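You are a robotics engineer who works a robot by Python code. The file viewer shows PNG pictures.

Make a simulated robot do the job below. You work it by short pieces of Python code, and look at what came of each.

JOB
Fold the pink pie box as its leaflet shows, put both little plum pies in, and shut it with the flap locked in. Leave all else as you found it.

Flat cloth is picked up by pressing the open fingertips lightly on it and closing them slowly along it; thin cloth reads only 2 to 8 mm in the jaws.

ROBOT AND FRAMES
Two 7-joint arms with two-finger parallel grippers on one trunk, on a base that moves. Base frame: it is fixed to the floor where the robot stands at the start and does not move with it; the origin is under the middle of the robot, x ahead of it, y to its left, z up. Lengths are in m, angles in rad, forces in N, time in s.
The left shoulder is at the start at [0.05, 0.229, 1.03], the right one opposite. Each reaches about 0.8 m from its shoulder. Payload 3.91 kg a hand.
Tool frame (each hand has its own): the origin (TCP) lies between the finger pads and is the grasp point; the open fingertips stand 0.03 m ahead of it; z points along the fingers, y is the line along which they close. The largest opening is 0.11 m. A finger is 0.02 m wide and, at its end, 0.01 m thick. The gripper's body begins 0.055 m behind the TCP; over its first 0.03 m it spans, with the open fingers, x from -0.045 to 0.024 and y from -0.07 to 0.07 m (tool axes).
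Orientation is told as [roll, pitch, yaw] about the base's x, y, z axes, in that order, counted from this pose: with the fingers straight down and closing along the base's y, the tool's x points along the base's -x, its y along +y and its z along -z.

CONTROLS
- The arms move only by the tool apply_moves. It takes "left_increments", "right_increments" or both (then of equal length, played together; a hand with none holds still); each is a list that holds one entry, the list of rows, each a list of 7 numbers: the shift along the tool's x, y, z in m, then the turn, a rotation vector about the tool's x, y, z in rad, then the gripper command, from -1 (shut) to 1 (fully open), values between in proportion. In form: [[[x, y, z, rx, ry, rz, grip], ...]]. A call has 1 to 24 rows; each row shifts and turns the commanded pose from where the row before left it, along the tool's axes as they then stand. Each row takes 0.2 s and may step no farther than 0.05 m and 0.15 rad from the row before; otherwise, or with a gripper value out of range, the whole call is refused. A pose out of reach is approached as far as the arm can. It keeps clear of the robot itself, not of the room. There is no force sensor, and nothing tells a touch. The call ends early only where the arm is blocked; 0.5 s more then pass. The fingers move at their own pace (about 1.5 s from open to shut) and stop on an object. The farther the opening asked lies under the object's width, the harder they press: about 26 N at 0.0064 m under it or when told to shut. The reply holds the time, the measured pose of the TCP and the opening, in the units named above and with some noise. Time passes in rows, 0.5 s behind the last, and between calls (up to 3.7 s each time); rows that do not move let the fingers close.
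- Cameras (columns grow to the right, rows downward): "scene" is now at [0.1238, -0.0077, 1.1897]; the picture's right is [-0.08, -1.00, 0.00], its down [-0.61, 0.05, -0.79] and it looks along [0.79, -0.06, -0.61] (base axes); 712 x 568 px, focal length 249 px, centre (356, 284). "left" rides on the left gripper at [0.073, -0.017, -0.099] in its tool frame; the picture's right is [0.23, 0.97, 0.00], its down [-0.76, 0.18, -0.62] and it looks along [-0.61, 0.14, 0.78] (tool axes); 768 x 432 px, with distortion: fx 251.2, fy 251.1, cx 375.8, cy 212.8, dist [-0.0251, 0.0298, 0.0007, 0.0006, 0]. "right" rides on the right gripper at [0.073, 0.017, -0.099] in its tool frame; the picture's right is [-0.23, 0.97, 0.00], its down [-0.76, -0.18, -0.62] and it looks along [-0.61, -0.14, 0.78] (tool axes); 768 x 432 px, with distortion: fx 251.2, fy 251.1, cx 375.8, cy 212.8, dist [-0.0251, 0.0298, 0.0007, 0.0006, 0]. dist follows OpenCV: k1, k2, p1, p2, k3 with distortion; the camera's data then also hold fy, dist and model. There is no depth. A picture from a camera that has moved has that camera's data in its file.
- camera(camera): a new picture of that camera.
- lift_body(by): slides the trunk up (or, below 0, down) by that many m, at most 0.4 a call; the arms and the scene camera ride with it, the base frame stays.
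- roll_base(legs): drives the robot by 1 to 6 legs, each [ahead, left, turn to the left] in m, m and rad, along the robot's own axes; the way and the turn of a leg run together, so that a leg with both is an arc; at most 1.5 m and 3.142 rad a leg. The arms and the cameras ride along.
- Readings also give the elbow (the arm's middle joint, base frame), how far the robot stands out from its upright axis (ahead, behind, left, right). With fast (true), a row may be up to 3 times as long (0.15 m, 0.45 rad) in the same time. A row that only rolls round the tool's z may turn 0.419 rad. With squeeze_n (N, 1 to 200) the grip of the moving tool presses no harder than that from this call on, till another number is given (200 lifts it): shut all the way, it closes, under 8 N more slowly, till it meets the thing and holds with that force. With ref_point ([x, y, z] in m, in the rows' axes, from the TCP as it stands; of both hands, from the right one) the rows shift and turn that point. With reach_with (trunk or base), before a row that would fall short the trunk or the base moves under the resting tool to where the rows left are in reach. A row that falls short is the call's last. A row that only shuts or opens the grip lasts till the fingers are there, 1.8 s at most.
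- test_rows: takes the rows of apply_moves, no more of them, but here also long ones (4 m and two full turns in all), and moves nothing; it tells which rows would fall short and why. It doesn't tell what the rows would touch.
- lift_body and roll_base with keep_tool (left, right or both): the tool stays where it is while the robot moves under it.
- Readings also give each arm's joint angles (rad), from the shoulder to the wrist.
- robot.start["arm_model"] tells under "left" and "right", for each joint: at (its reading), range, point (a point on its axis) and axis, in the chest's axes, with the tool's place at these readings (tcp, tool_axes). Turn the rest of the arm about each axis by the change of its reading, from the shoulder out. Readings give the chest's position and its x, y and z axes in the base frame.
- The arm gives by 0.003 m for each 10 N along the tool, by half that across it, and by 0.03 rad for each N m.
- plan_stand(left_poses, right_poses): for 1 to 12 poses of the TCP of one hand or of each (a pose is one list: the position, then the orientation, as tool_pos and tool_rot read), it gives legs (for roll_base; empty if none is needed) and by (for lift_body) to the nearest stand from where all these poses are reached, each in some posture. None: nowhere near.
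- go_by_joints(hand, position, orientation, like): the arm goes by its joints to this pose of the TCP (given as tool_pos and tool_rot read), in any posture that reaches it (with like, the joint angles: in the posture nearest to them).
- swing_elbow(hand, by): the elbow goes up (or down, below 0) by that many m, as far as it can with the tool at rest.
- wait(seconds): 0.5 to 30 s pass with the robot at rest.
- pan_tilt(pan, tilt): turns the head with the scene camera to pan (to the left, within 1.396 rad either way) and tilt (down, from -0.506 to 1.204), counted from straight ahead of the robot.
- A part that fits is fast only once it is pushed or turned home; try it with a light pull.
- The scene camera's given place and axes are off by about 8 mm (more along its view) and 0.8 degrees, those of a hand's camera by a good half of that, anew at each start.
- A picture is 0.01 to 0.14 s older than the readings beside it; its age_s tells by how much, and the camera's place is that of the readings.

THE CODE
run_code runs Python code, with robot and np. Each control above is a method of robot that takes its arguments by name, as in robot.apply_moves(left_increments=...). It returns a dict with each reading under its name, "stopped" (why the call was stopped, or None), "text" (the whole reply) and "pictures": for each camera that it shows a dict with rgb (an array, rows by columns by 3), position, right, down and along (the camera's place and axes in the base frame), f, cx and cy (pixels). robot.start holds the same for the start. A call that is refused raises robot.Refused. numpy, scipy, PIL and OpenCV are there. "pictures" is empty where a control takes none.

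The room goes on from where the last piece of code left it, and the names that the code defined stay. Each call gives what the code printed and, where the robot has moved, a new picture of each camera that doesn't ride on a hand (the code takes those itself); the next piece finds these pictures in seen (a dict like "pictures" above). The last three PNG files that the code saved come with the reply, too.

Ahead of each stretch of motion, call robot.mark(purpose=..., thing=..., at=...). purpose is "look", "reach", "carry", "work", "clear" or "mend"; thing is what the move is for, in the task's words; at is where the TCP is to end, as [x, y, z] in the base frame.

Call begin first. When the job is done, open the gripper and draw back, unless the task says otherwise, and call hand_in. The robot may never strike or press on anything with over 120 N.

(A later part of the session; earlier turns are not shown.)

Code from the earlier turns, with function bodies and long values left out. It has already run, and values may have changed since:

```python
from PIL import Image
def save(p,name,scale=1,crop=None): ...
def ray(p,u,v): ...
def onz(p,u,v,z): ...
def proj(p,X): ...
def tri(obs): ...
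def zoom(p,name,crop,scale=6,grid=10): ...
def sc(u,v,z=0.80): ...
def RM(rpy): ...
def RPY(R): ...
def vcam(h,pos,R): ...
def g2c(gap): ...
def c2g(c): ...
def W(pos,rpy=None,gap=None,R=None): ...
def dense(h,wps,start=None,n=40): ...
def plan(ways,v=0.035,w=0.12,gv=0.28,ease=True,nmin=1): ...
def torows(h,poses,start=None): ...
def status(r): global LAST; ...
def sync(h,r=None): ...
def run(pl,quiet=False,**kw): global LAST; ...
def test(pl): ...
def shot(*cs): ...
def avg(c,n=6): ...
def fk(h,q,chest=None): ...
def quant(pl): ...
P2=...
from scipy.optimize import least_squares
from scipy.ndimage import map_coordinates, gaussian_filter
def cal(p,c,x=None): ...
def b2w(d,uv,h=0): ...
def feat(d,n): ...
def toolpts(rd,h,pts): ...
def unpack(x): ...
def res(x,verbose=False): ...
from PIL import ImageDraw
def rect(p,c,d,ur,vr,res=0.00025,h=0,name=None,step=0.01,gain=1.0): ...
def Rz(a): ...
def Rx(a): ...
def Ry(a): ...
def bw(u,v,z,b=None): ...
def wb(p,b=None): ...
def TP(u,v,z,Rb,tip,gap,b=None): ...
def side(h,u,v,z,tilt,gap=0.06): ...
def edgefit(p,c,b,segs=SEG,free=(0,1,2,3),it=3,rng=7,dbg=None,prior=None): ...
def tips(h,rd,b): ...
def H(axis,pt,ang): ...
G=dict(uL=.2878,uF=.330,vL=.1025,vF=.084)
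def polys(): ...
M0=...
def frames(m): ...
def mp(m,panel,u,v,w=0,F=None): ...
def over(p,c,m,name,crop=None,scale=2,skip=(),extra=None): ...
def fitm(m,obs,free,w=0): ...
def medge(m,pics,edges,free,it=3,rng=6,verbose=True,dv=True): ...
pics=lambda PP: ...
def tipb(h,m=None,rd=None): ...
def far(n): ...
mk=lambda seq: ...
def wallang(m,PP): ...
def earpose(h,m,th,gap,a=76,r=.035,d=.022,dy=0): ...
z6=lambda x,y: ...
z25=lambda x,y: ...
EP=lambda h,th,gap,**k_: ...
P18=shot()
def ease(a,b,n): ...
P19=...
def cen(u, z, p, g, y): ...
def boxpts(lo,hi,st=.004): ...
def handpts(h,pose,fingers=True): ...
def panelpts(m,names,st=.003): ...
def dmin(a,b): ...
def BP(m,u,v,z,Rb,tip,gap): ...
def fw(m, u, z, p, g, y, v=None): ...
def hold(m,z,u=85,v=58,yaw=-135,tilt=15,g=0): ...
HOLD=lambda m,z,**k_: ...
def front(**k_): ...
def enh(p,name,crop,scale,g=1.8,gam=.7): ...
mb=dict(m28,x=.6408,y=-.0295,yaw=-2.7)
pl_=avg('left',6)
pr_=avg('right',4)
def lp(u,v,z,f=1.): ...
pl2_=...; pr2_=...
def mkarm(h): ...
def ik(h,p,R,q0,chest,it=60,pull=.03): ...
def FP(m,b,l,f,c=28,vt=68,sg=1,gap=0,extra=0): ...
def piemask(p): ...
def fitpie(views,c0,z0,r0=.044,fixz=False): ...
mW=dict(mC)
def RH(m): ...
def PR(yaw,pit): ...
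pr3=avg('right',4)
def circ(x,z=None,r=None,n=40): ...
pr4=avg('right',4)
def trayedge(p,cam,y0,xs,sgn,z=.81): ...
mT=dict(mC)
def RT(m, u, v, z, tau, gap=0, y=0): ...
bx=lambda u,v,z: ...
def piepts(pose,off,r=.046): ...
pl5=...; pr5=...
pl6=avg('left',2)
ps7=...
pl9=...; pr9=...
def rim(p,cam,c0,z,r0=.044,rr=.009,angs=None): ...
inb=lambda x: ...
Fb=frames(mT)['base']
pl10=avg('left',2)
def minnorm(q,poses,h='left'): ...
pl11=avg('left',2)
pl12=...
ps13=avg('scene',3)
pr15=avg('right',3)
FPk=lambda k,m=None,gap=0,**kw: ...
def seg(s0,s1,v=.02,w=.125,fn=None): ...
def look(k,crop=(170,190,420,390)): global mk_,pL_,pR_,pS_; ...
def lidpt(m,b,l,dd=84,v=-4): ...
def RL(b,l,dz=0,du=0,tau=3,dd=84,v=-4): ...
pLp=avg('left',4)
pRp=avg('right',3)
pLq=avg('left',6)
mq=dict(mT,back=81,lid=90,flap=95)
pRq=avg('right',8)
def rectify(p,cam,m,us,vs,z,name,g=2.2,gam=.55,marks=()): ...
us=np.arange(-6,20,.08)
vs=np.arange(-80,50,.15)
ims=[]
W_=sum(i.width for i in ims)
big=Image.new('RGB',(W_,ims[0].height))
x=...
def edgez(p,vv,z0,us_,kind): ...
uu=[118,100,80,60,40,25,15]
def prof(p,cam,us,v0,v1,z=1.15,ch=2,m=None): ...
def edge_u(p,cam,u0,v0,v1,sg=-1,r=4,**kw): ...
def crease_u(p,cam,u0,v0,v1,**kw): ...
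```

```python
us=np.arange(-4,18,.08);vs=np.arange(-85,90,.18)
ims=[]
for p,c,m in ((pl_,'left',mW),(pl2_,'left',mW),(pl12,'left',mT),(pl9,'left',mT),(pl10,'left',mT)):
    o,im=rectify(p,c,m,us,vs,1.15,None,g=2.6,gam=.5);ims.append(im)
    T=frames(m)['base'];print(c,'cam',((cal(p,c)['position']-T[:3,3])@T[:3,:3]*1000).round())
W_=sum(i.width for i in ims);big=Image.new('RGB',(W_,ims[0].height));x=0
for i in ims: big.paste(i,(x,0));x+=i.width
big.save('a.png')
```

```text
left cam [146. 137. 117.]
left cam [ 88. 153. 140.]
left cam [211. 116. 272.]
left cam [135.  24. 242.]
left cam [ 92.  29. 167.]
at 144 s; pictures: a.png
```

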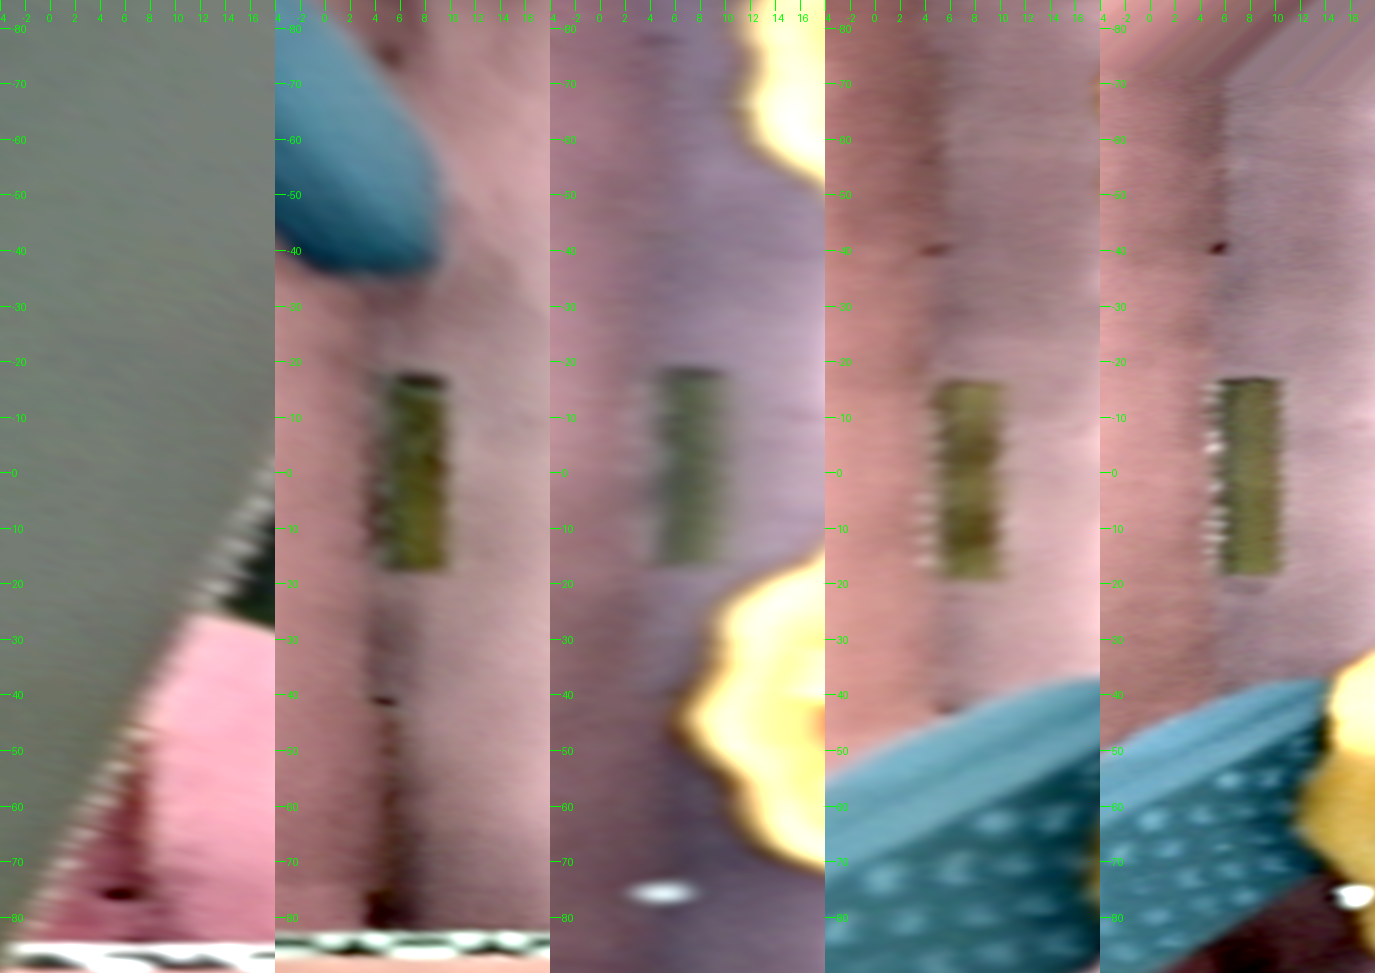

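```python
ql=cal(pLq,'left');A=np.asarray(pLq['rgb']).astype(float)
# centre of the flap's cut edge, row by row (greyish against dark red)
Gy=gaussian_filter(A[...,1]-.6*A[...,0],.5);pts=[]
for y in range(123,141):
    x0=460.3-(y-123)*.29;xs=np.arange(x0-5,x0+5,.1);v=map_coordinates(Gy,[np.full(len(xs),y),xs],order=1);w=np.clip(v-(v.min()+.4*np.ptp(v)),0,None);pts.append(((w*xs).sum()/w.sum(),y))
pts=np.array(pts);print(pts[::3].round(1).tolist(),np.polyfit(pts[:,1],pts[:,0],1))
def linedist(a,b,P_):
    t=(b-a)/np.linalg.norm(b-a);return (P_-a)@np.array([t[1],-t[0]])
def f(x):
    m=dict(mT,back=x[0],lid=x[1],flap=x[2],y=mT['y']+x[3]/1000,z=mT['z']+x[4]/1000);F=frames(m);pp=lambda n,u,v,w=0:proj(ql,(F[n]@[u,v,w,1])[:3])[0]
    r=list(linedist(pp('flap',.289,.098),pp('flap',.33,.084),pts)*.5)
    r+=list(pp('lid',.289,.1025)-[467.3,119.2]);r+=list(linedist(pp('lid',.172,.1025),pp('lid',.288,.1025),np.array([[266,96.3],[350,105.5]])))
    r+=list(linedist(pp('back',.127,.1067),pp('back',.17,.1067),np.array([[259,98],[268.8,165]])))
    r+=list(linedist(pp('front',-.004,.108),pp('front',-.048,.108),np.array([[483.5,152],[468,180]])))
    r+=list(linedist(pp('sideL',.005,.1517),pp('sideL',.12,.1517),np.array([[280,101.5],[464,145.7]])))
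    return r
s=least_squares(f,[81,91,88,0,0]);print(s.x.round(1),np.round(s.fun,1))
m=dict(mT,back=s.x[0],lid=s.x[1],flap=s.x[2]);F=frames(m);print('crease',inb((F['flap']@[G['uL'],0,0,1])[:3]),'edge',inb((F['flap']@[.3303,0,0,1])[:3]),'tab',inb((F['flap']@[.3335,0,0,1])[:3]));mq=m
```

```text
[[464.1, 123.0], [462.0, 126.0], [460.1, 129.0], [458.7, 132.0], [456.4, 135.0], [455.0, 138.0]] [ -0.5479531  530.89127322]
[84.5 88.6 92.2  3.1  1.1] [ 0.4  0.3  0.2  0.2 -0.1 -0.   0.  -0.   0.   0.1  0.1 -0.  -0.3 -0.4
 -0.5 -0.2  0.2  0.6  2.7  0.7  0.2  0.6 -2.  -2.1  0.7  1.3 -0.2  0.9]
crease [13.3  0.  58.8] edge [ 9.9  0.  16.4] tab [ 9.6  0.  13.2]
at 144 s; pictures: none, as the robot has not moved
```

```python
pLq=avg('left',12);ql=cal(pLq,'left')
pts=np.array([[460.4,123],[459.4,128],[458.1,132],[456.5,136],[455.3,140]])
def f(x):
    m=dict(mT,back=x[0],lid=x[1],flap=x[2],y=mT['y']+x[3]/1000,z=mT['z']+x[4]/1000);F=frames(m);pp=lambda n,u,v,w=0:proj(ql,(F[n]@[u,v,w,1])[:3])[0]
    r=list(linedist(pp('flap',.289,.098),pp('flap',.33,.084),pts)*2)
    r+=list((pp('lid',.289,.1025)-[467.3,119.2])*.5);r+=list(linedist(pp('lid',.172,.1025),pp('lid',.288,.1025),np.array([[266,96.3],[350,105.5]])))
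    r+=list(linedist(pp('back',.127,.1067),pp('back',.17,.1067),np.array([[259,98],[268.8,165]])))
    r+=list(linedist(pp('front',-.004,.108),pp('front',-.048,.108),np.array([[483.5,152],[468,180]])))
    r+=list(linedist(pp('sideL',.005,.1517),pp('sideL',.12,.1517),np.array([[280,101.5],[464,145.7]])))
    return r
s=least_squares(f,[81,91,88,0,0]);print(s.x.round(1),np.round(s.fun,1))
m=dict(mT,back=s.x[0],lid=s.x[1],flap=s.x[2]);F=frames(m);print('crease',inb((F['flap']@[G['uL'],0,0,1])[:3]),'edge',inb((F['flap']@[.3303,0,0,1])[:3]),'tab',inb((F['flap']@[.3335,0,0,1])[:3]));mq=m
q=dict(pLq);q['rgb']=(np.clip((np.asarray(pLq['rgb'])/255*2.2)**.6,0,1)*255).astype(np.uint8);zoom(q,'a.png',(420,105,490,160),16)
over(pRq,'right',mq,'b.png',(380,0,500,270),4)
```

```text
[83.3 89.4 88.3  3.   1. ] [-2.7 -0.7  0.   0.2  1.   0.8 -0.5  0.2 -0.  -3.8 -2.2  0.8  1.4 -0.3
  0.8]
crease [14.4  0.  59.6] edge [ 7.8  0.  17.6] tab [ 7.3  0.  14.4]
at 144 s; pictures: a.png, b.png
```

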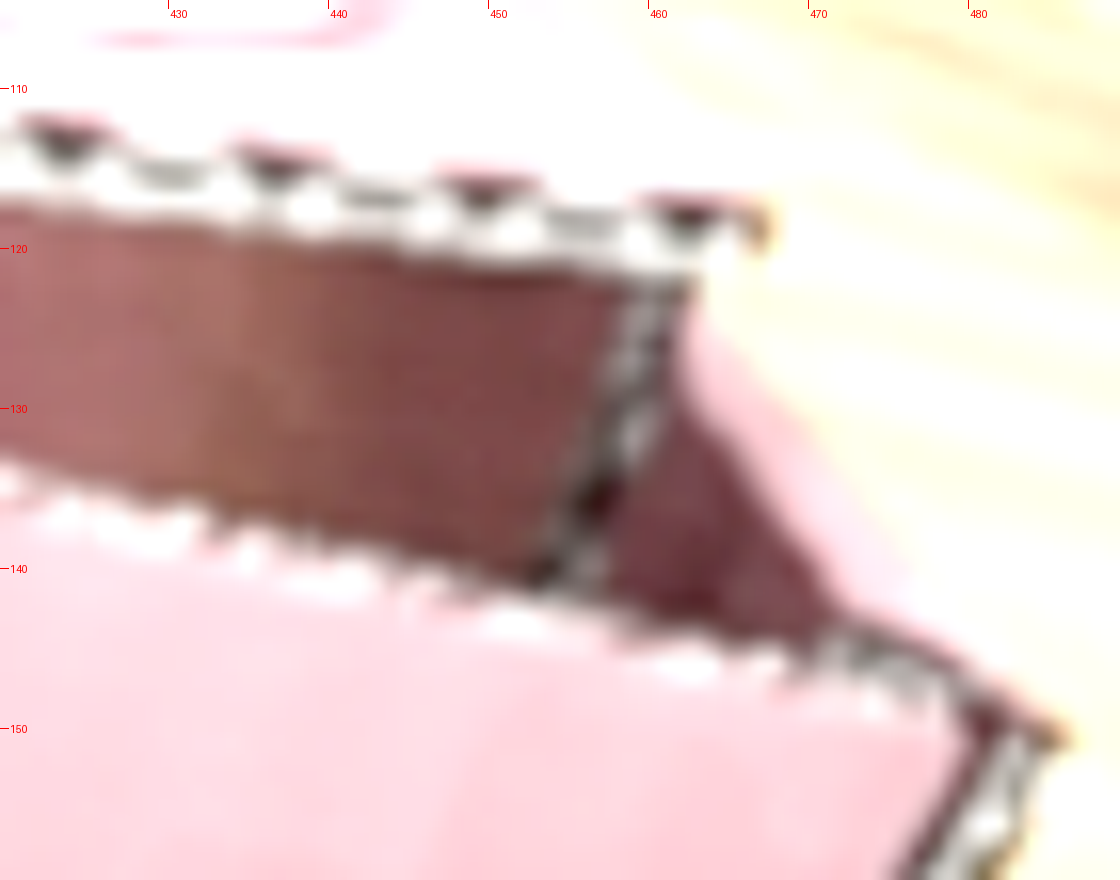

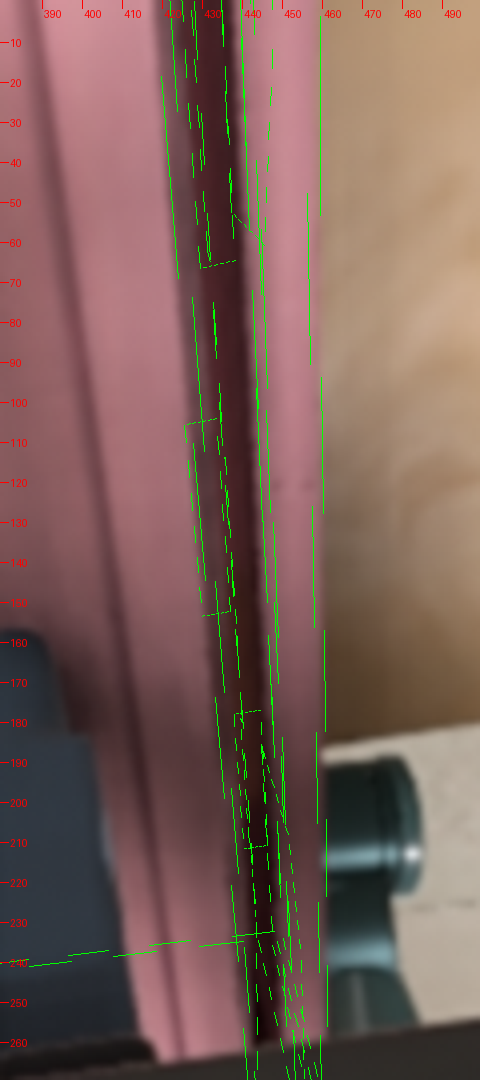

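```python
def onv(p,cam,px,py,v):
    q=cal(p,cam);o,dv=ray(q,px,py);o=inb(o);dv=Fb[:3,:3].T@dv;t=(v-o[1])/dv[1];return (o+t*dv).round(1)
print('strip inner top corner',onv(pLq,'left',471.2,142.6,103.5),'strip top near outer',onv(pLq,'left',479.5,146.8,103.5),'outer lip corner',onv(pLq,'left',486.3,150.0,108),'side wall top outer at front',onv(pLq,'left',478.5,150.0,107.45),'side wall top mid',onv(pLq,'left',440,140.8,107.45))
# inner top edge seen from three sides
def edgeray(p,cam,vr,u0,sg,z=47.15,ch=0,r=5):
    us=np.arange(u0-r,u0+r,.05);f=gaussian_filter(prof(p,cam,us,*vr,z=z,ch=ch),5,mode='nearest');u=us[np.argmax(sg*np.gradient(f))];c=inb(cal(p,cam)['position']);return u,c[[0,2]]
Rr=[]
for n,p,c,vr,u0,sg in (('pl10',pl10,'left',(-20,20),5,-1),('pl11',pl11,'left',(-20,20),5,-1),('pl9',pl9,'left',(-20,20),5,-1),('pr4',pr4,'right',(-95,-70),6,-1),('pr15',pr15,'right',(-80,-45),6,-1),('pr9',pr9,'right',(-10,10),6,1),('pRq',pRq,'right',(-60,-30),5,-1),('pRp',pRp,'right',(-60,-30),4,-1)):
    u,cc=edgeray(p,c,vr,u0,sg);sl=(u-cc[0])/(47.15-cc[1]);Rr.append((u,sl));print(n,'u at z=47.15:',round(u,2),'du/dz',round(sl,2))
for n,p,c,vr,u0,sg,ch in (('pl10',pl10,'left',(-20,20),-3.5,1,2),('pl9',pl9,'left',(-20,20),-3.5,1,2),('pr4',pr4,'right',(-95,-70),-3.5,1,2),('pRq',pRq,'right',(-60,-30),-3.5,1,2)):
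    u,cc=edgeray(p,c,vr,u0,sg,ch=ch);print('outer',n,round(u,2),'du/dz',round((u-cc[0])/(47.15-cc[1]),2))
zoom(pLq,'a.png',(455,130,495,165),26)
```

```text
strip inner top corner [  8.7 103.5  47.8] strip top near outer [  2.5 103.5  46.5] outer lip corner [ -0.  108.   47.1] side wall top outer at front [  4.2 107.5  45.8] side wall top mid [ 28.9 107.5  45.9]
pl10 u at z=47.15: 4.35 du/dz 0.74
pl11 u at z=47.15: 4.4 du/dz 0.76
pl9 u at z=47.15: 3.55 du/dz 0.67
pr4 u at z=47.15: 5.75 du/dz -0.17
pr15 u at z=47.15: 6.4 du/dz -0.67
pr9 u at z=47.15: 6.4 du/dz -0.82
pRq u at z=47.15: 5.95 du/dz 0.13
pRp u at z=47.15: 5.05 du/dz 0.15
outer pl10 -2.35 du/dz 0.79
outer pl9 -2.8 du/dz 0.71
outer pr4 -4.7 du/dz -0.05
outer pRq -1.65 du/dz 0.19
at 144 s; pictures: a.png
```

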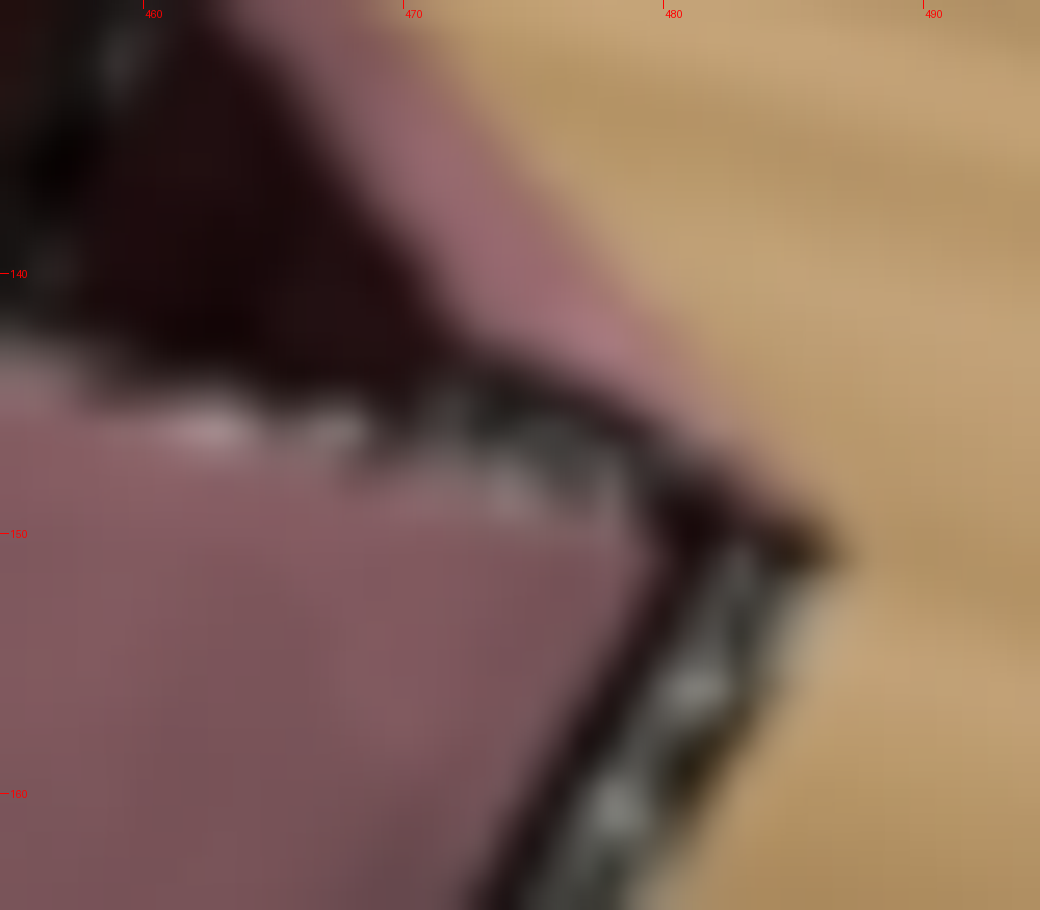

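```python
us=np.arange(-12,16,.06);ims=[]
for n,p,c,m,vr in (('pl2_',pl2_,'left',mW,(84,98)),('pl2_b',pl2_,'left',mW,(30,50)),('pl10',pl10,'left',mT,(-20,20)),('pl6',pl6,'left',mT,(-100,-80)),('pl5',pl5,'left',mT,(-100,-75)),('pl12',pl12,'left',mT,(-20,40))):
    T=frames(m)['base'];cc=((cal(p,c)['position']-T[:3,3])@T[:3,:3]*1000)
    f0=gaussian_filter(prof(p,c,us,*vr,z=47.15,ch=2,m=m),4,mode='nearest');g=np.gradient(f0)
    io=np.argmax(g*(us<1.5));ii=np.argmax(-g*(us>us[io]+2));sl=(2-cc[0])/(47.15-cc[2])
    print(n,'outer',us[io].round(2),'inner',us[ii].round(2),'width',(us[ii]-us[io]).round(2),'slope',sl.round(2),'dz if w=8.8:',((8.8-(us[ii]-us[io]))/sl).round(1))
zoom(pl2_,'a.png',(300,140,380,195),14)
zoom(pr2_,'b.png',(295,0,365,60),14);zoom(pr_,'c.png',(295,0,365,60),14)
```

```text
pl2_ outer -4.2 inner -2.16 width 2.04 slope 0.92 dz if w=8.8: 7.3
pl2_b outer -0.78 inner 3.9 width 4.68 slope 0.92 dz if w=8.8: 4.5
pl10 outer -2.4 inner 4.32 width 6.72 slope 0.76 dz if w=8.8: 2.8
pl6 outer -0.9 inner 6.9 width 7.8 slope 0.91 dz if w=8.8: 1.1
pl5 outer -1.08 inner 6.78 width 7.86 slope 0.68 dz if w=8.8: 1.4
pl12 outer -2.7 inner 3.36 width 6.06 slope 0.93 dz if w=8.8: 2.9
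at 144 s; pictures: a.png, b.png, c.png
```

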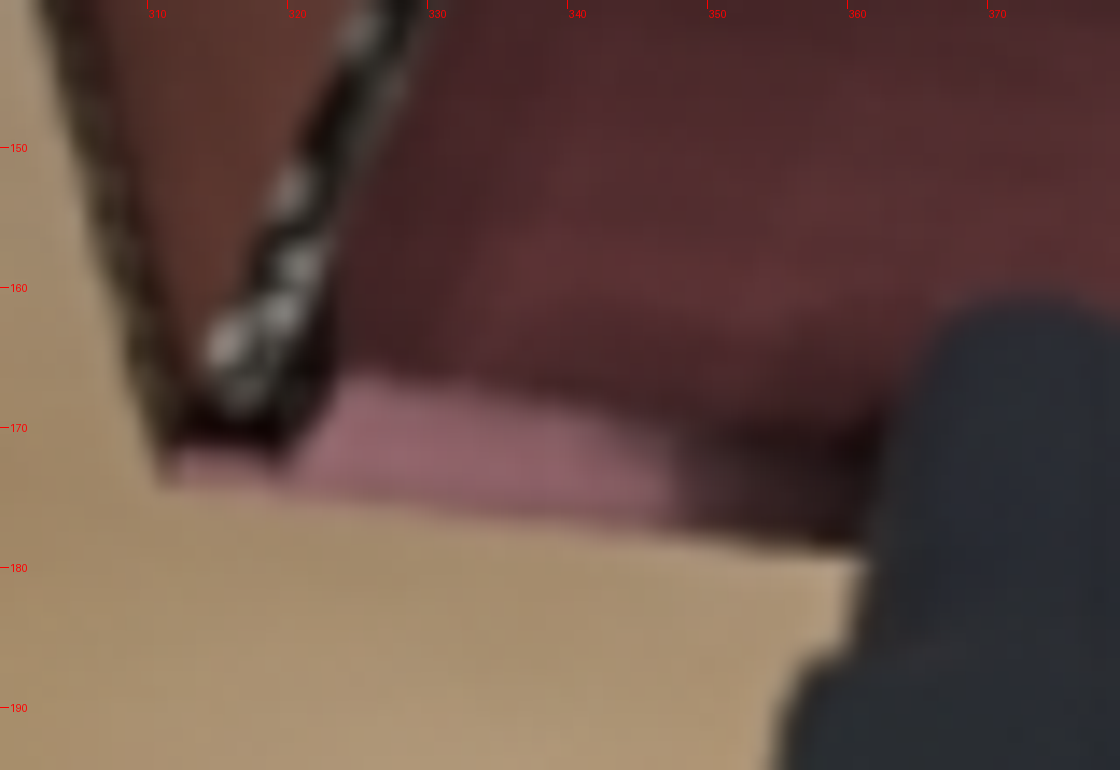

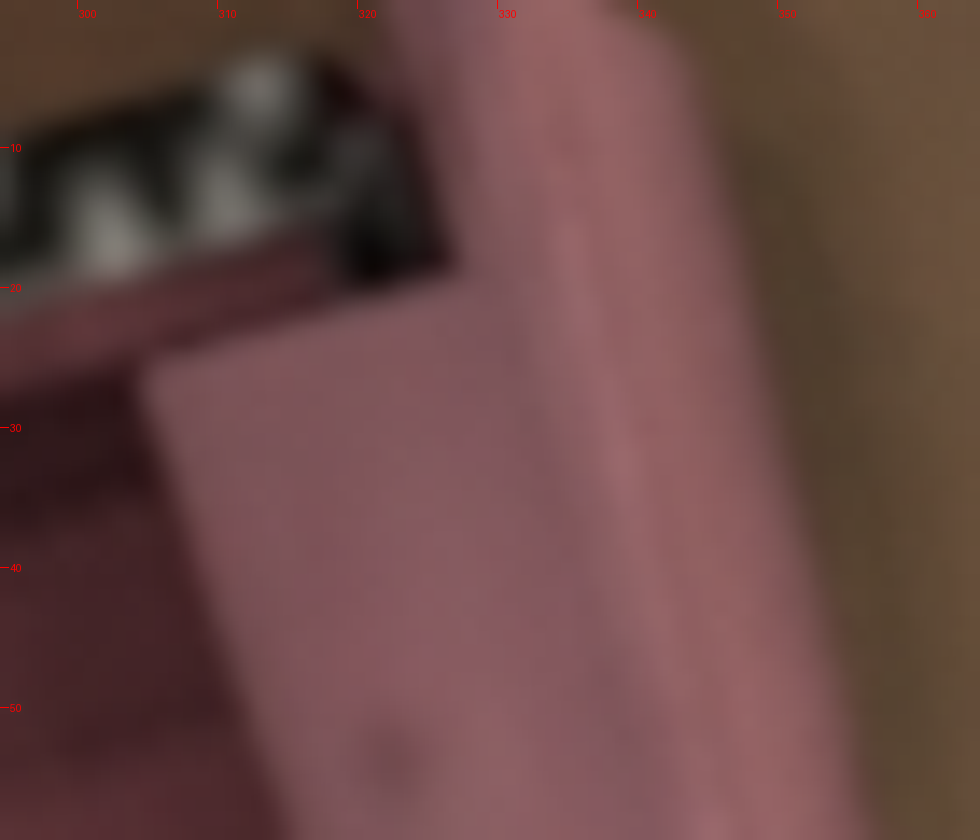

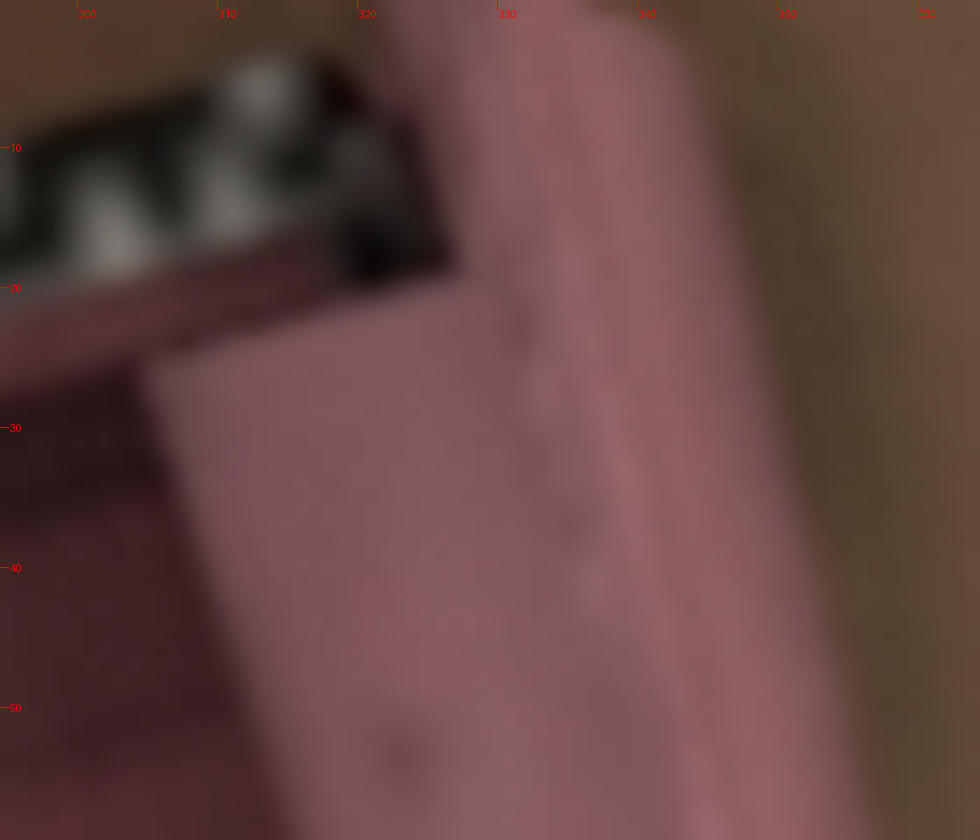

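```python
def edge_v(p,cam,m,u,v0,z,sg,ch=0,r=2.2,du=.5):
    q=cal(p,cam);T=frames(m)['base'];a=np.asarray(p['rgb']).astype(float)[...,ch];vs=np.arange(v0-r,v0+r,.02);acc=0
    for uu_ in np.linspace(u-du,u+du,5):
        X=np.c_[np.full(len(vs),uu_/1000),vs/1000,np.full(len(vs),z/1000),np.ones(len(vs))]@T.T;acc=acc+map_coordinates(a,proj(q,X[:,:3]).T[::-1],order=3,mode='nearest')
    return vs[np.argmax(sg*np.gradient(gaussian_filter(acc,8,mode='nearest')))]
ims=[]
m3=dict(mT,x=.5386,y=-.0515,yaw=89.9)
for n,p,m in (('pr_',pr_,mW),('pr2_',pr2_,mW),('pr3',pr3,m3),('pr4',pr4,m3)):
    o,im=rectify(p,'right',m,np.arange(-8,14,.07),np.arange(-113,-90,.05),47.15,None,g=1.6,gam=.6);ims.append(im)
    T=frames(m)['base'];cc=((cal(p,'right')['position']-T[:3,3])@T[:3,:3]*1000);print(n,cc.round(),'dv/dz',((-103-cc[1])/(47-cc[2])).round(2))
W_=sum(i.width for i in ims);big=Image.new('RGB',(W_,ims[0].height));x=0
for i in ims: big.paste(i,(x,0));x+=i.width
big.save('a.png')
ims=[]
for n,p in (('pl5',pl5),('pl6',pl6),('pl12',pl12),('pr5',pr5),('pr9',pr9)):
    c='left' if n[1]=='l' else 'right'
    o,im=rectify(p,c,mT,np.arange(-8,14,.08),np.arange(-115,-90,.05),47.15,None,g=1.6,gam=.6);ims.append(im);cc=inb(cal(p,c)['position']);print(n,cc.round(),'dv/dz',((-103-cc[1])/(47-cc[2])).round(2))
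W_=sum(i.width for i in ims);big=Image.new('RGB',(W_,ims[0].height));x=0
for i in ims: big.paste(i,(x,0));x+=i.width
big.save('b.png')
```

```text
pr_ [ -11. -101.  136.] dv/dz 0.02
pr2_ [ -12. -100.  133.] dv/dz 0.04
pr3 [-12. -99. 135.] dv/dz 0.05
pr4 [-11. -99. 134.] dv/dz 0.05
pl5 [ 93. -99. 181.] dv/dz 0.03
pl6 [  96. -101.  150.] dv/dz 0.02
pl12 [211. 116. 272.] dv/dz 0.97
pr5 [-112.  -92.  194.] dv/dz 0.08
pr9 [-113.  -93.  194.] dv/dz 0.07
at 144 s; pictures: a.png, b.png
```

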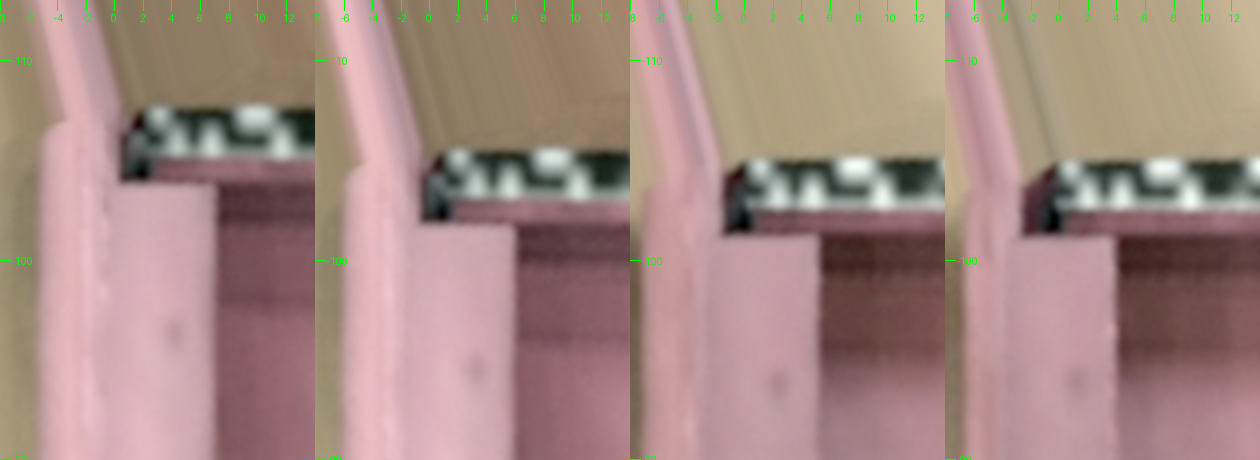

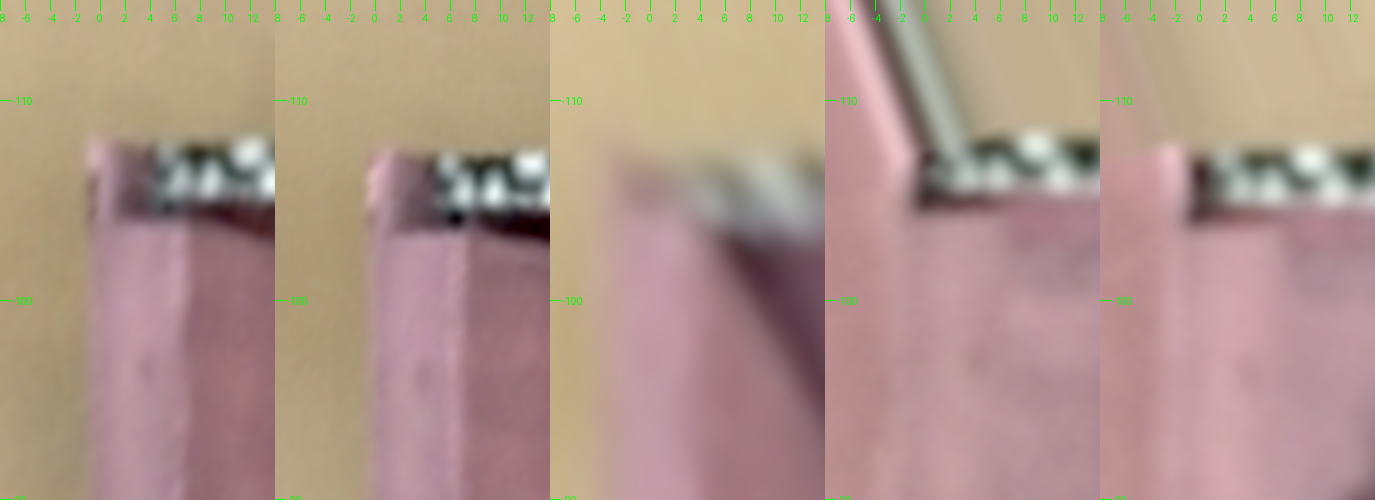

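```python
ims=[]
for n,p,m in (('pl2_',pl2_,mW),('pl12',pl12,mT),('pl9',pl9,mT),('pLp',pLp,mT),('pLq',pLq,mT)):
    o,im=rectify(p,'left',m,np.arange(-8,14,.08),np.arange(88,113,.05),47.15,None,g=1.6,gam=.6);ims.append(im)
    T=frames(m)['base'];cc=((cal(p,'left')['position']-T[:3,3])@T[:3,:3]*1000);print(n,cc.round(),'du/dz',((2-cc[0])/(47-cc[2])).round(2),'dv/dz',((103-cc[1])/(47-cc[2])).round(2))
W_=sum(i.width for i in ims);big=Image.new('RGB',(W_,ims[0].height));x=0
for i in ims: big.paste(i,(x,0));x+=i.width
big.save('a.png')
# the near end, drawn in the u-z plane at v=103.5
def rectuz(p,cam,v,us,zs):
    q=cal(p,cam);U,Z=np.meshgrid(us,zs);X=np.c_[U.ravel()/1000,np.full(U.size,v/1000),Z.ravel()/1000,np.ones(U.size)]@Fb.T;uv=proj(q,X[:,:3]);a=np.asarray(p['rgb']).astype(float)/255
    out=np.stack([map_coordinates(a[...,c],uv.T[::-1],order=3,mode='nearest').reshape(U.shape) for c in range(3)],-1).clip(0,1);im=Image.fromarray((np.clip(out*1.5,0,1)**.65*255).astype(np.uint8));dr=ImageDraw.Draw(im)
    for z in range(40,56,2):
        y=np.argmin(abs(zs-z));dr.line([(0,y),(len(us),y)],fill=(0,255,0)) if z==48 else dr.line([(0,y),(12,y)],fill=(0,255,0));dr.text((14,y-5),str(z),fill=(0,255,0))
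    for u in range(-4,30,4):
        x=np.argmin(abs(us-u));dr.text((x,2),'|'+str(u),fill=(0,255,0))
    return im
ims=[rectuz(p,'left',103.5,np.arange(-6,30,.03),np.arange(55,40,-.03)) for p in (pLp,pLq)]
big=Image.new('RGB',(ims[0].width,2*ims[0].height));big.paste(ims[0],(0,0));big.paste(ims[1],(0,ims[0].height));big.save('b.png')
```

```text
pl2_ [ 88. 153. 140.] du/dz 0.92 dv/dz 0.53
pl12 [211. 116. 272.] du/dz 0.93 dv/dz 0.06
pl9 [135.  24. 242.] du/dz 0.68 dv/dz -0.4
pLp [ 77. 251.  93.] du/dz 1.63 dv/dz 3.21
pLq [ 78. 249.  93.] du/dz 1.66 dv/dz 3.18
at 144 s; pictures: a.png, b.png
```

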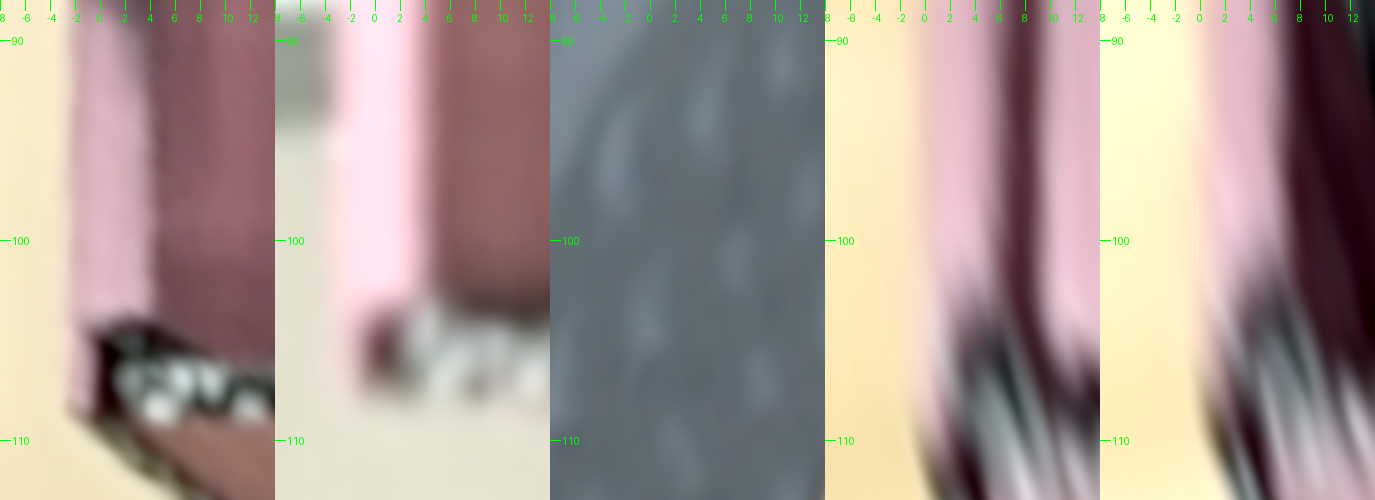

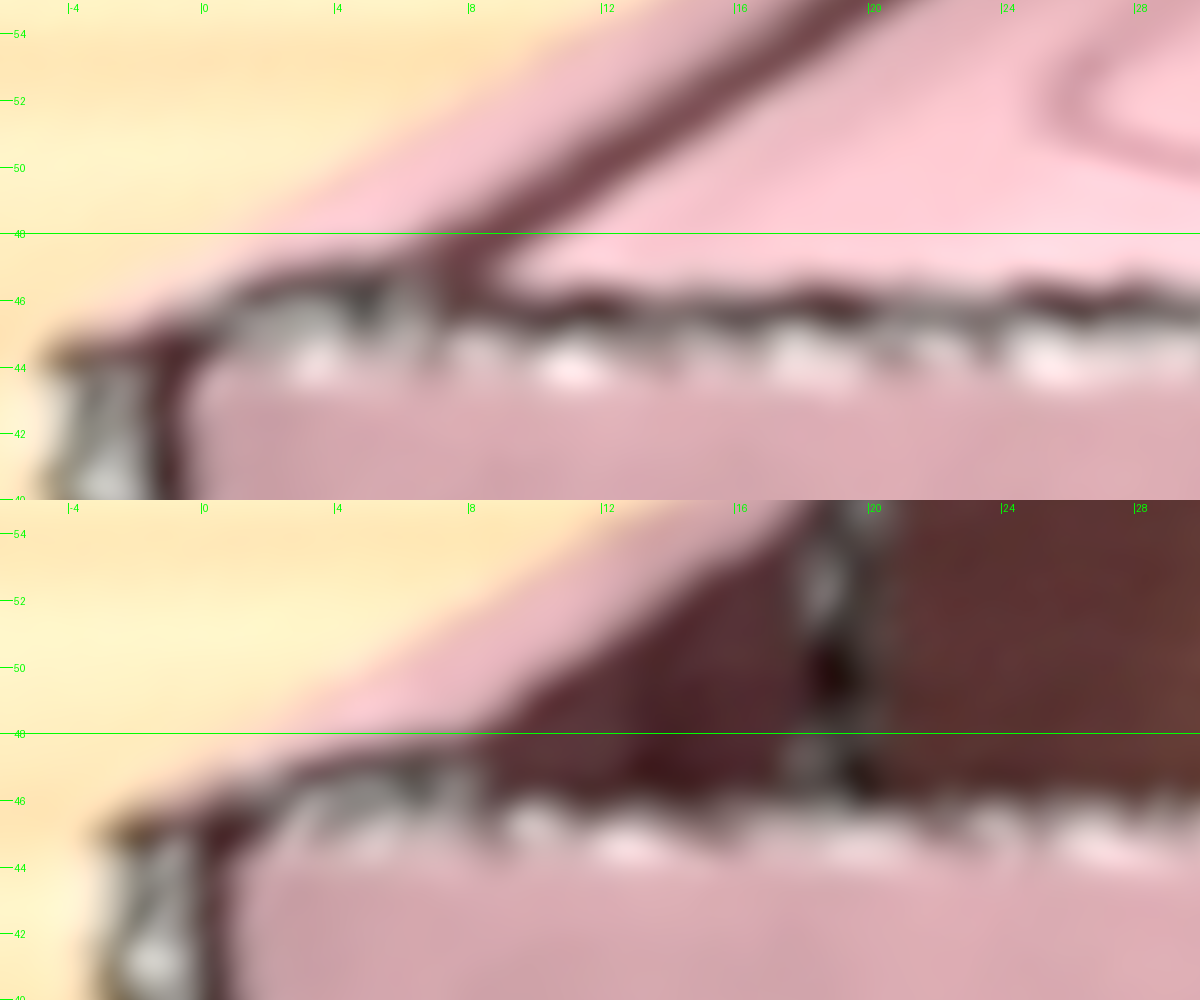

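```python
found={}
def scan(n,o,dep=0):
    if isinstance(o,dict):
        if 'rgb' in o: found.setdefault(id(o['rgb']),(n,o));return
        if dep<3:
            for k_,v_ in o.items(): scan(f'{n}[{k_!r}]',v_,dep+1)
    elif isinstance(o,(list,tuple)) and dep<3 and len(o)<60:
        for i,v_ in enumerate(o): scan(f'{n}[{i}]',v_,dep+1)
for n,o in list(globals().items()):
    if not n.startswith('_') and n!='found': scan(n,o)
for n,o in found.values(): print(n,np.asarray(o['rgb']).shape[0],np.round(o['position'],2).tolist(),end=' | ')
print(M0)
```

```text
seen['scene'] 568 [0.09, -0.01, 1.19] | P['scene'] 568 [0.09, -0.01, 1.19] | P['left'] 432 [0.29, 0.03, 0.9] | P['right'] 432 [0.62, -0.03, 0.99] | P0['scene'] 568 [0.12, -0.01, 1.19] | P0['left'] 432 [0.36, 0.15, 1.11] | P0['right'] 432 [0.29, -0.18, 1.09] | P1['scene'] 568 [0.12, -0.01, 1.19] | P1['left'] 432 [0.36, 0.15, 1.11] | P1['right'] 432 [0.34, -0.17, 0.84] | R1 432 [0.34, -0.17, 0.84] | S1 568 [0.12, -0.01, 1.19] | L1 432 [0.36, 0.15, 1.11] | P2['scene'] 568 [0.12, -0.01, 1.19] | P2['left'] 432 [0.61, 0.11, 0.99] | P2['right'] 432 [0.59, -0.18, 0.99] | P3['scene'] 568 [0.3, -0.01, 1.19] | P3['left'] 432 [0.79, 0.1, 0.99] | P3['right'] 432 [0.77, -0.18, 0.99] | RD0['pictures']['scene'] 568 [0.12, -0.01, 1.19] | RD0['pictures']['right'] 432 [0.29, -0.18, 1.09] | RD0['pictures']['left'] 432 [0.36, 0.15, 1.11] | P4['scene'] 568 [0.3, -0.01, 1.19] | P4['left'] 432 [0.78, 0.11, 0.93] | P4['right'] 432 [0.76, -0.19, 0.93] | PP['scene'] 568 [0.3, -0.01, 1.19] | PP['left'] 432 [0.78, 0.09, 0.96] | PP['right'] 432 [0.76, -0.17, 0.96] | q 432 [0.29, 0.03, 0.9] | P5['left'] 432 [0.78, 0.11, 0.93] | P5['right'] 432 [0.76, -0.18, 0.93] | P6['left'] 432 [0.78, 0.1, 0.94] | P6['right'] 432 [0.76, -0.18, 0.94] | obs[0][0]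 568 [0.3, -0.01, 1.19] | obs[11][0] 432 [0.61, -0.12, 0.97] | obs[13][0] 432 [0.79, 0.1, 0.92] | P7['scene'] 568 [0.3, -0.01, 1.19] | P7['left'] 432 [0.78, 0.09, 0.96] | P7['right'] 432 [0.76, -0.17, 0.96] | P8['scene'] 568 [0.3, -0.01, 1.19] | P8['left'] 432 [0.78, 0.11, 0.95] | P8['right'] 432 [0.76, -0.19, 0.95] | P9['scene'] 568 [0.3, -0.01, 1.19] | P9['left'] 432 [0.78, 0.1, 0.96] | P9['right'] 432 [0.76, -0.18, 0.96] | P10['scene'] 568 [0.3, -0.01, 1.19] | P10['left'] 432 [0.78, 0.08, 0.96] | P10['right'] 432 [0.76, -0.16, 0.96] | P11['scene'] 568 [0.3, -0.01, 1.19] | P11['left'] 432 [0.77, 0.09, 0.96] | P11['right'] 432 [0.76, -0.16, 0.96] | P12['scene'] 568 [0.3, -0.01, 1.19] | P12['left'] 432 [0.78, 0.09, 0.95] | P12['right'] 432 [0.76, -0.17, 0.95] | P13['scene'] 568 [0.3, -0.01, 1.19] | P13['left'] 432 [0.78, 0.09, 0.96] | P13['right'] 432 [0.76, -0.17, 0.96] | P15['scene'] 568 [0.3, -0.01, 1.19] | P15['left'] 432 [0.78, 0.09, 0.95] | P15['right'] 432 [0.76, -0.16, 0.95] | P16['scene'] 568 [0.3, -0.01, 1.19] | P17['scene'] 568 [0.3, -0.01, 1.19] | P17['left'] 432 [0.75, 0.13, 0.94] | P17['right'] 432 [0.73, -0.19, 0.95] | P18['scene'] 568 [0.3, -0.01, 1.19] | P18['left'] 432 [0.69, 0.11, 0.95] | P18['right'] 432 [0.67, -0.17, 0.95] | P19['scene'] 568 [0.3, -0.01, 1.19] | P19['left'] 432 [0.61, 0.13, 0.94] | P19['right'] 432 [0.59, -0.17, 0.95] | P20['scene'] 568 [0.3, -0.01, 1.19] | P20['left'] 432 [0.79, 0.1, 0.92] | P20['right'] 432 [0.53, -0.12, 0.94] | P21['scene'] 568 [0.3, -0.01, 1.19] | P21['left'] 432 [0.79, 0.1, 0.92] | P21['right'] 432 [0.53, -0.12, 0.96] | P22['scene'] 568 [0.3, -0.01, 1.19] | P22['left'] 432 [0.79, 0.1, 0.92] | P22['right'] 432 [0.55, -0.09, 0.97] | P23['scene'] 568 [0.3, -0.01, 1.19] | P23['left'] 432 [0.79, 0.1, 0.92] | P23['right']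 432 [0.47, -0.11, 0.93] | P24['scene'] 568 [0.3, -0.01, 1.19] | P24['left'] 432 [0.79, 0.1, 0.92] | P24['right'] 432 [0.57, -0.1, 0.97] | P25['scene'] 568 [0.3, -0.01, 1.19] | P25['left'] 432 [0.79, 0.1, 0.92] | P25['right'] 432 [0.47, -0.11, 0.95] | P26['scene'] 568 [0.3, -0.01, 1.19] | P26['left'] 432 [0.79, 0.1, 0.92] | P26['right'] 432 [0.58, -0.11, 0.99] | P28['scene'] 568 [0.3, -0.01, 1.19] | P28['left'] 432 [0.79, 0.1, 0.92] | P28['right'] 432 [0.6, -0.11, 0.98] | P29['scene'] 568 [0.3, -0.01, 1.19] | P29['left'] 432 [0.79, 0.1, 0.92] | P29['right'] 432 [0.61, -0.12, 0.97] | P30['scene'] 568 [0.3, -0.01, 1.19] | P30['left'] 432 [0.79, 0.1, 0.92] | P30['right'] 432 [0.61, -0.11, 0.95] | P31['scene'] 568 [0.3, -0.01, 1.19] | P31['left'] 432 [0.79, 0.1, 0.92] | P31['right'] 432 [0.62, -0.12, 0.95] | P32['scene'] 568 [0.3, -0.01, 1.19] | P32['left'] 432 [0.79, 0.1, 0.92] | P32['right'] 432 [0.62, -0.12, 0.96] | P33['scene'] 568 [0.3, -0.01, 1.19] | P33['left'] 432 [0.79, 0.1, 0.92] | P33['right'] 432 [0.65, -0.14, 0.94] | pl_ 432 [0.79, 0.1, 0.92] | pr_ 432 [0.62, -0.14, 0.94] | ps_ 568 [0.3, -0.01, 1.19] | pl2_ 432 [0.74, 0.12, 0.94] | pr2_ 432 [0.62, -0.13, 0.94] | ps2_ 568 [0.3, -0.01, 1.19] | pl3 432 [0.78, 0.38, 1.02] | pr3 432 [0.64, -0.06, 0.94] | ps3 568 [0.3, -0.01, 1.19] | O[0][0] 432 [0.51, 0.04, 0.96] | pl4 432 [0.79, 0.38, 0.96] | pr4 432 [0.64, -0.06, 0.94] | ps4 568 [0.3, -0.01, 1.19] | pl5 432 [0.64, 0.04, 0.98] | pr5 432 [0.63, -0.17, 1.0] | ps5 568 [0.3, -0.01, 1.19] | pl6 432 [0.64, 0.04, 0.95] | pl7 432 [0.85, 0.37, 1.02] | pr7 432 [0.63, -0.17, 1.0] | ps7 568 [0.3, -0.01, 1.19] | pl8 432 [0.88, 0.38, 0.97] | pl9 432 [0.51, 0.08, 1.05] | pr9 432 [0.63, -0.17, 1.0] | ps9 568 [0.09, -0.01, 1.19] | pl10 432 [0.51, 0.04, 0.97] | pr10 432 [0.63, -0.17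, 1.0] | pl12 432 [0.42, 0.16, 1.08] | ps12 568 [0.09, -0.01, 1.19] | pr12 432 [0.63, -0.17, 1.0] | pl13 432 [0.29, 0.19, 0.87] | ps13 568 [0.09, -0.01, 1.19] | pl14 432 [0.3, 0.19, 0.82] | ps14 568 [0.09, -0.01, 1.19] | pr14 432 [0.63, -0.12, 0.97] | pl15 432 [0.34, 0.19, 0.82] | ps15 568 [0.09, -0.01, 1.19] | pr15 432 [0.63, -0.12, 0.96] | pL_ 432 [0.29, 0.03, 0.9] | pS_ 568 [0.09, -0.01, 1.19] | pR_ 432 [0.61, -0.03, 0.98] | pLp 432 [0.28, 0.03, 0.9] | pRp 432 [0.61, -0.03, 0.98] | pSp 568 [0.09, -0.01, 1.19] | {'x': 0.6332, 'y': -0.0298, 'z': 0.8002, 'yaw': -4.02, 'pitch': 0, 'roll': 0, 'sideL': 0, 'sideR': 0, 'earL': 0, 'earR': 0, 'front': 0, 'top': 0, 'inner': 0, 'back': 0, 'lid': 0, 'flap': 0}
at 144 s; pictures: none, as the robot has not moved
```

```python
ims=[];us=np.arange(-108,16,.1)
for n,p,c,m in (('P2L',P2['left'],'left',M0),('P2R',P2['right'],'right',M0),('P18L',P18['left'],'left',mb),('P19L',P19['left'],'left',mb),('P19R',P19['right'],'right',mb)):
    sgn=1 if c=='left' else -1
    o,im=rectify(p,c,m,us,sgn*np.arange(5,115,.55),1.15,None,g=2.2,gam=.7);ims.append(im)
big=Image.new('RGB',(ims[0].width,sum(i.height for i in ims)));y=0
for i in ims: big.paste(i,(0,y));y+=i.height
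big.save('a.png')
```

```text
at 144 s; pictures: a.png
```

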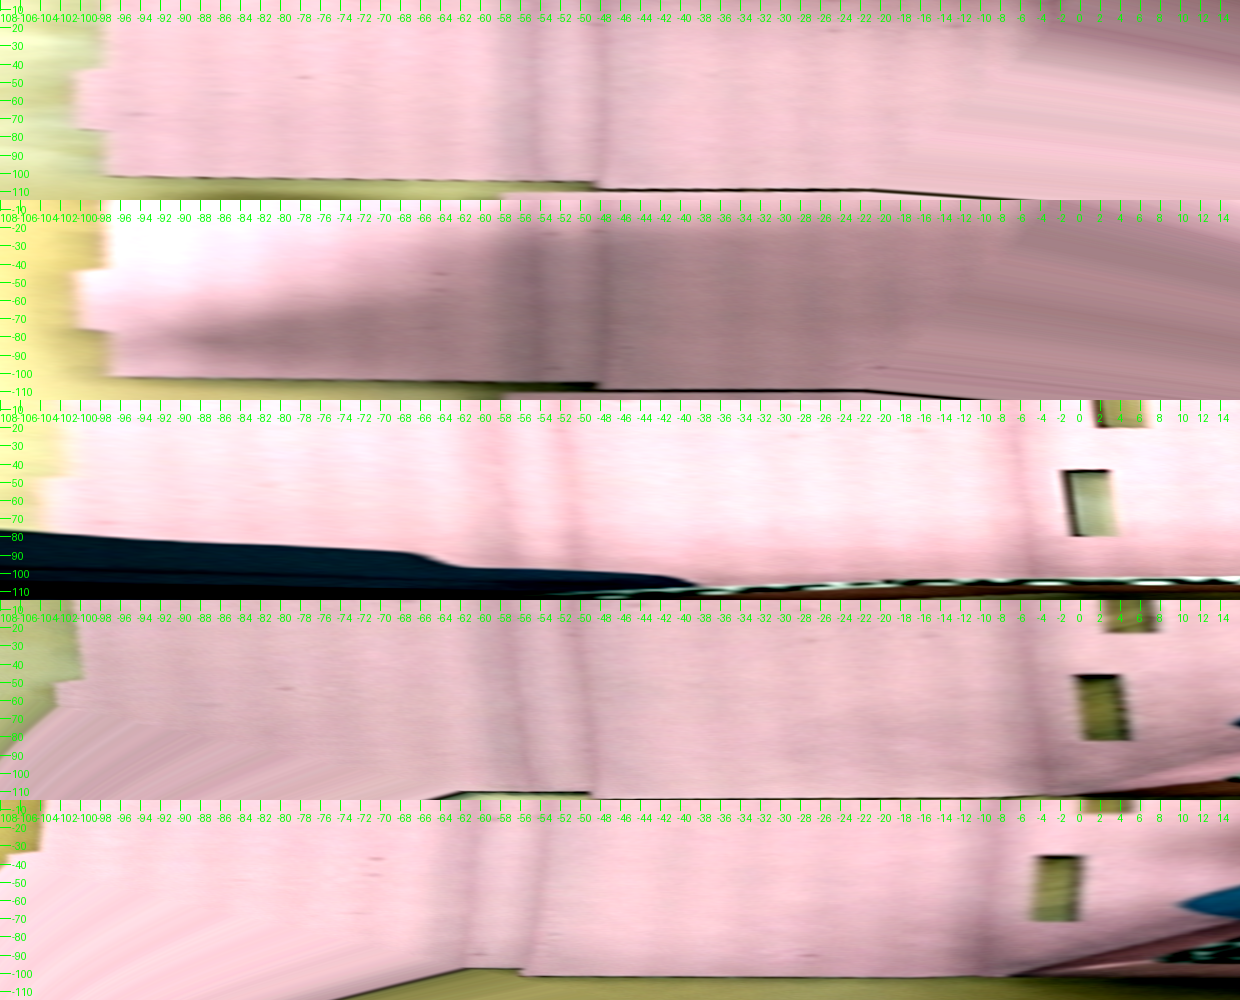

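```python
def RR(u,z,tau,g,gc=None):   # rear pad's inner tip edge at (u,z)
    w=fw(mT,u,z,tau,g,g/2,v=-4);return (w[0],w[1],-1. if g==0 else g2c((g if gc is None else gc)/1000))
def RF(u,z,tau,g=30):        # front pad's inner tip edge at (u,z)
    return fw(mT,u,z,tau,g,-g/2,v=-4)
R_=[RR(44.5,57.6,2,0),RR(41.8,54.8,0,0),RR(39.3,52.3,-2.5,0),RR(38,51.2,-4,0)]
R_+=[RR(38,z,-4,g,gc) for z,g,gc in ((50.9,7,6),(50.6,14,12),(50.3,21,18),(50,27,24),(49.7,30,30))]
pl={'right':R_};r=test(pl)
robot.mark(purpose='mend',thing='top of the inner wall of the pie box, pressed down so its tabs click',at=[float(x) for x in RF(8,46.5,3)[0]])
r=run(pl);print(tipb('right',mT))
pL1=avg('left',5);pR1=avg('right',3)
zoom(pL1,'l.png',(250,40,510,220),5.5);over(pR1,'right',dict(mT,back=90,lid=88,flap=90),'r.png',(290,60,490,270),5,skip=('earL','earR','slotL','slotR','slotM','base','flap'))
```

```text
9 rows; every row is in reach
left pos [0.3843 0.0092 0.8227] rot [2.98, 1.569, -0.168] gap 0.0797 err mm [ 0.5  0.6 -0.3] rot err [-0.    -0.002  0.002] 
   q [0.918, 0.311, -1.765, 2.053, -0.728, -1.812, -1.541] elbow [0.2533, 0.3049, 0.8437]
right pos [ 0.5425 -0.0262  0.8818] rot [0.073, -0.004, 3.135] gap 0.0301 err mm [1.5 1.4 0.1] rot err [-0.003  0.004  0.002] 
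   q [1.843, -0.017, -2.023, 0.85, -1.112, 1.482, 0.775] elbow [0.314, -0.2057, 1.105]
chest [-0.0349, -0.0006, 1.0302] base [-0.0337, -0.0002, -0.008] stopped None t 145.9
[[39.4, -5.3, 49.8], [9.4, -5.4, 52.0]]
at 146 s; pictures: scene, l.png, r.png
```

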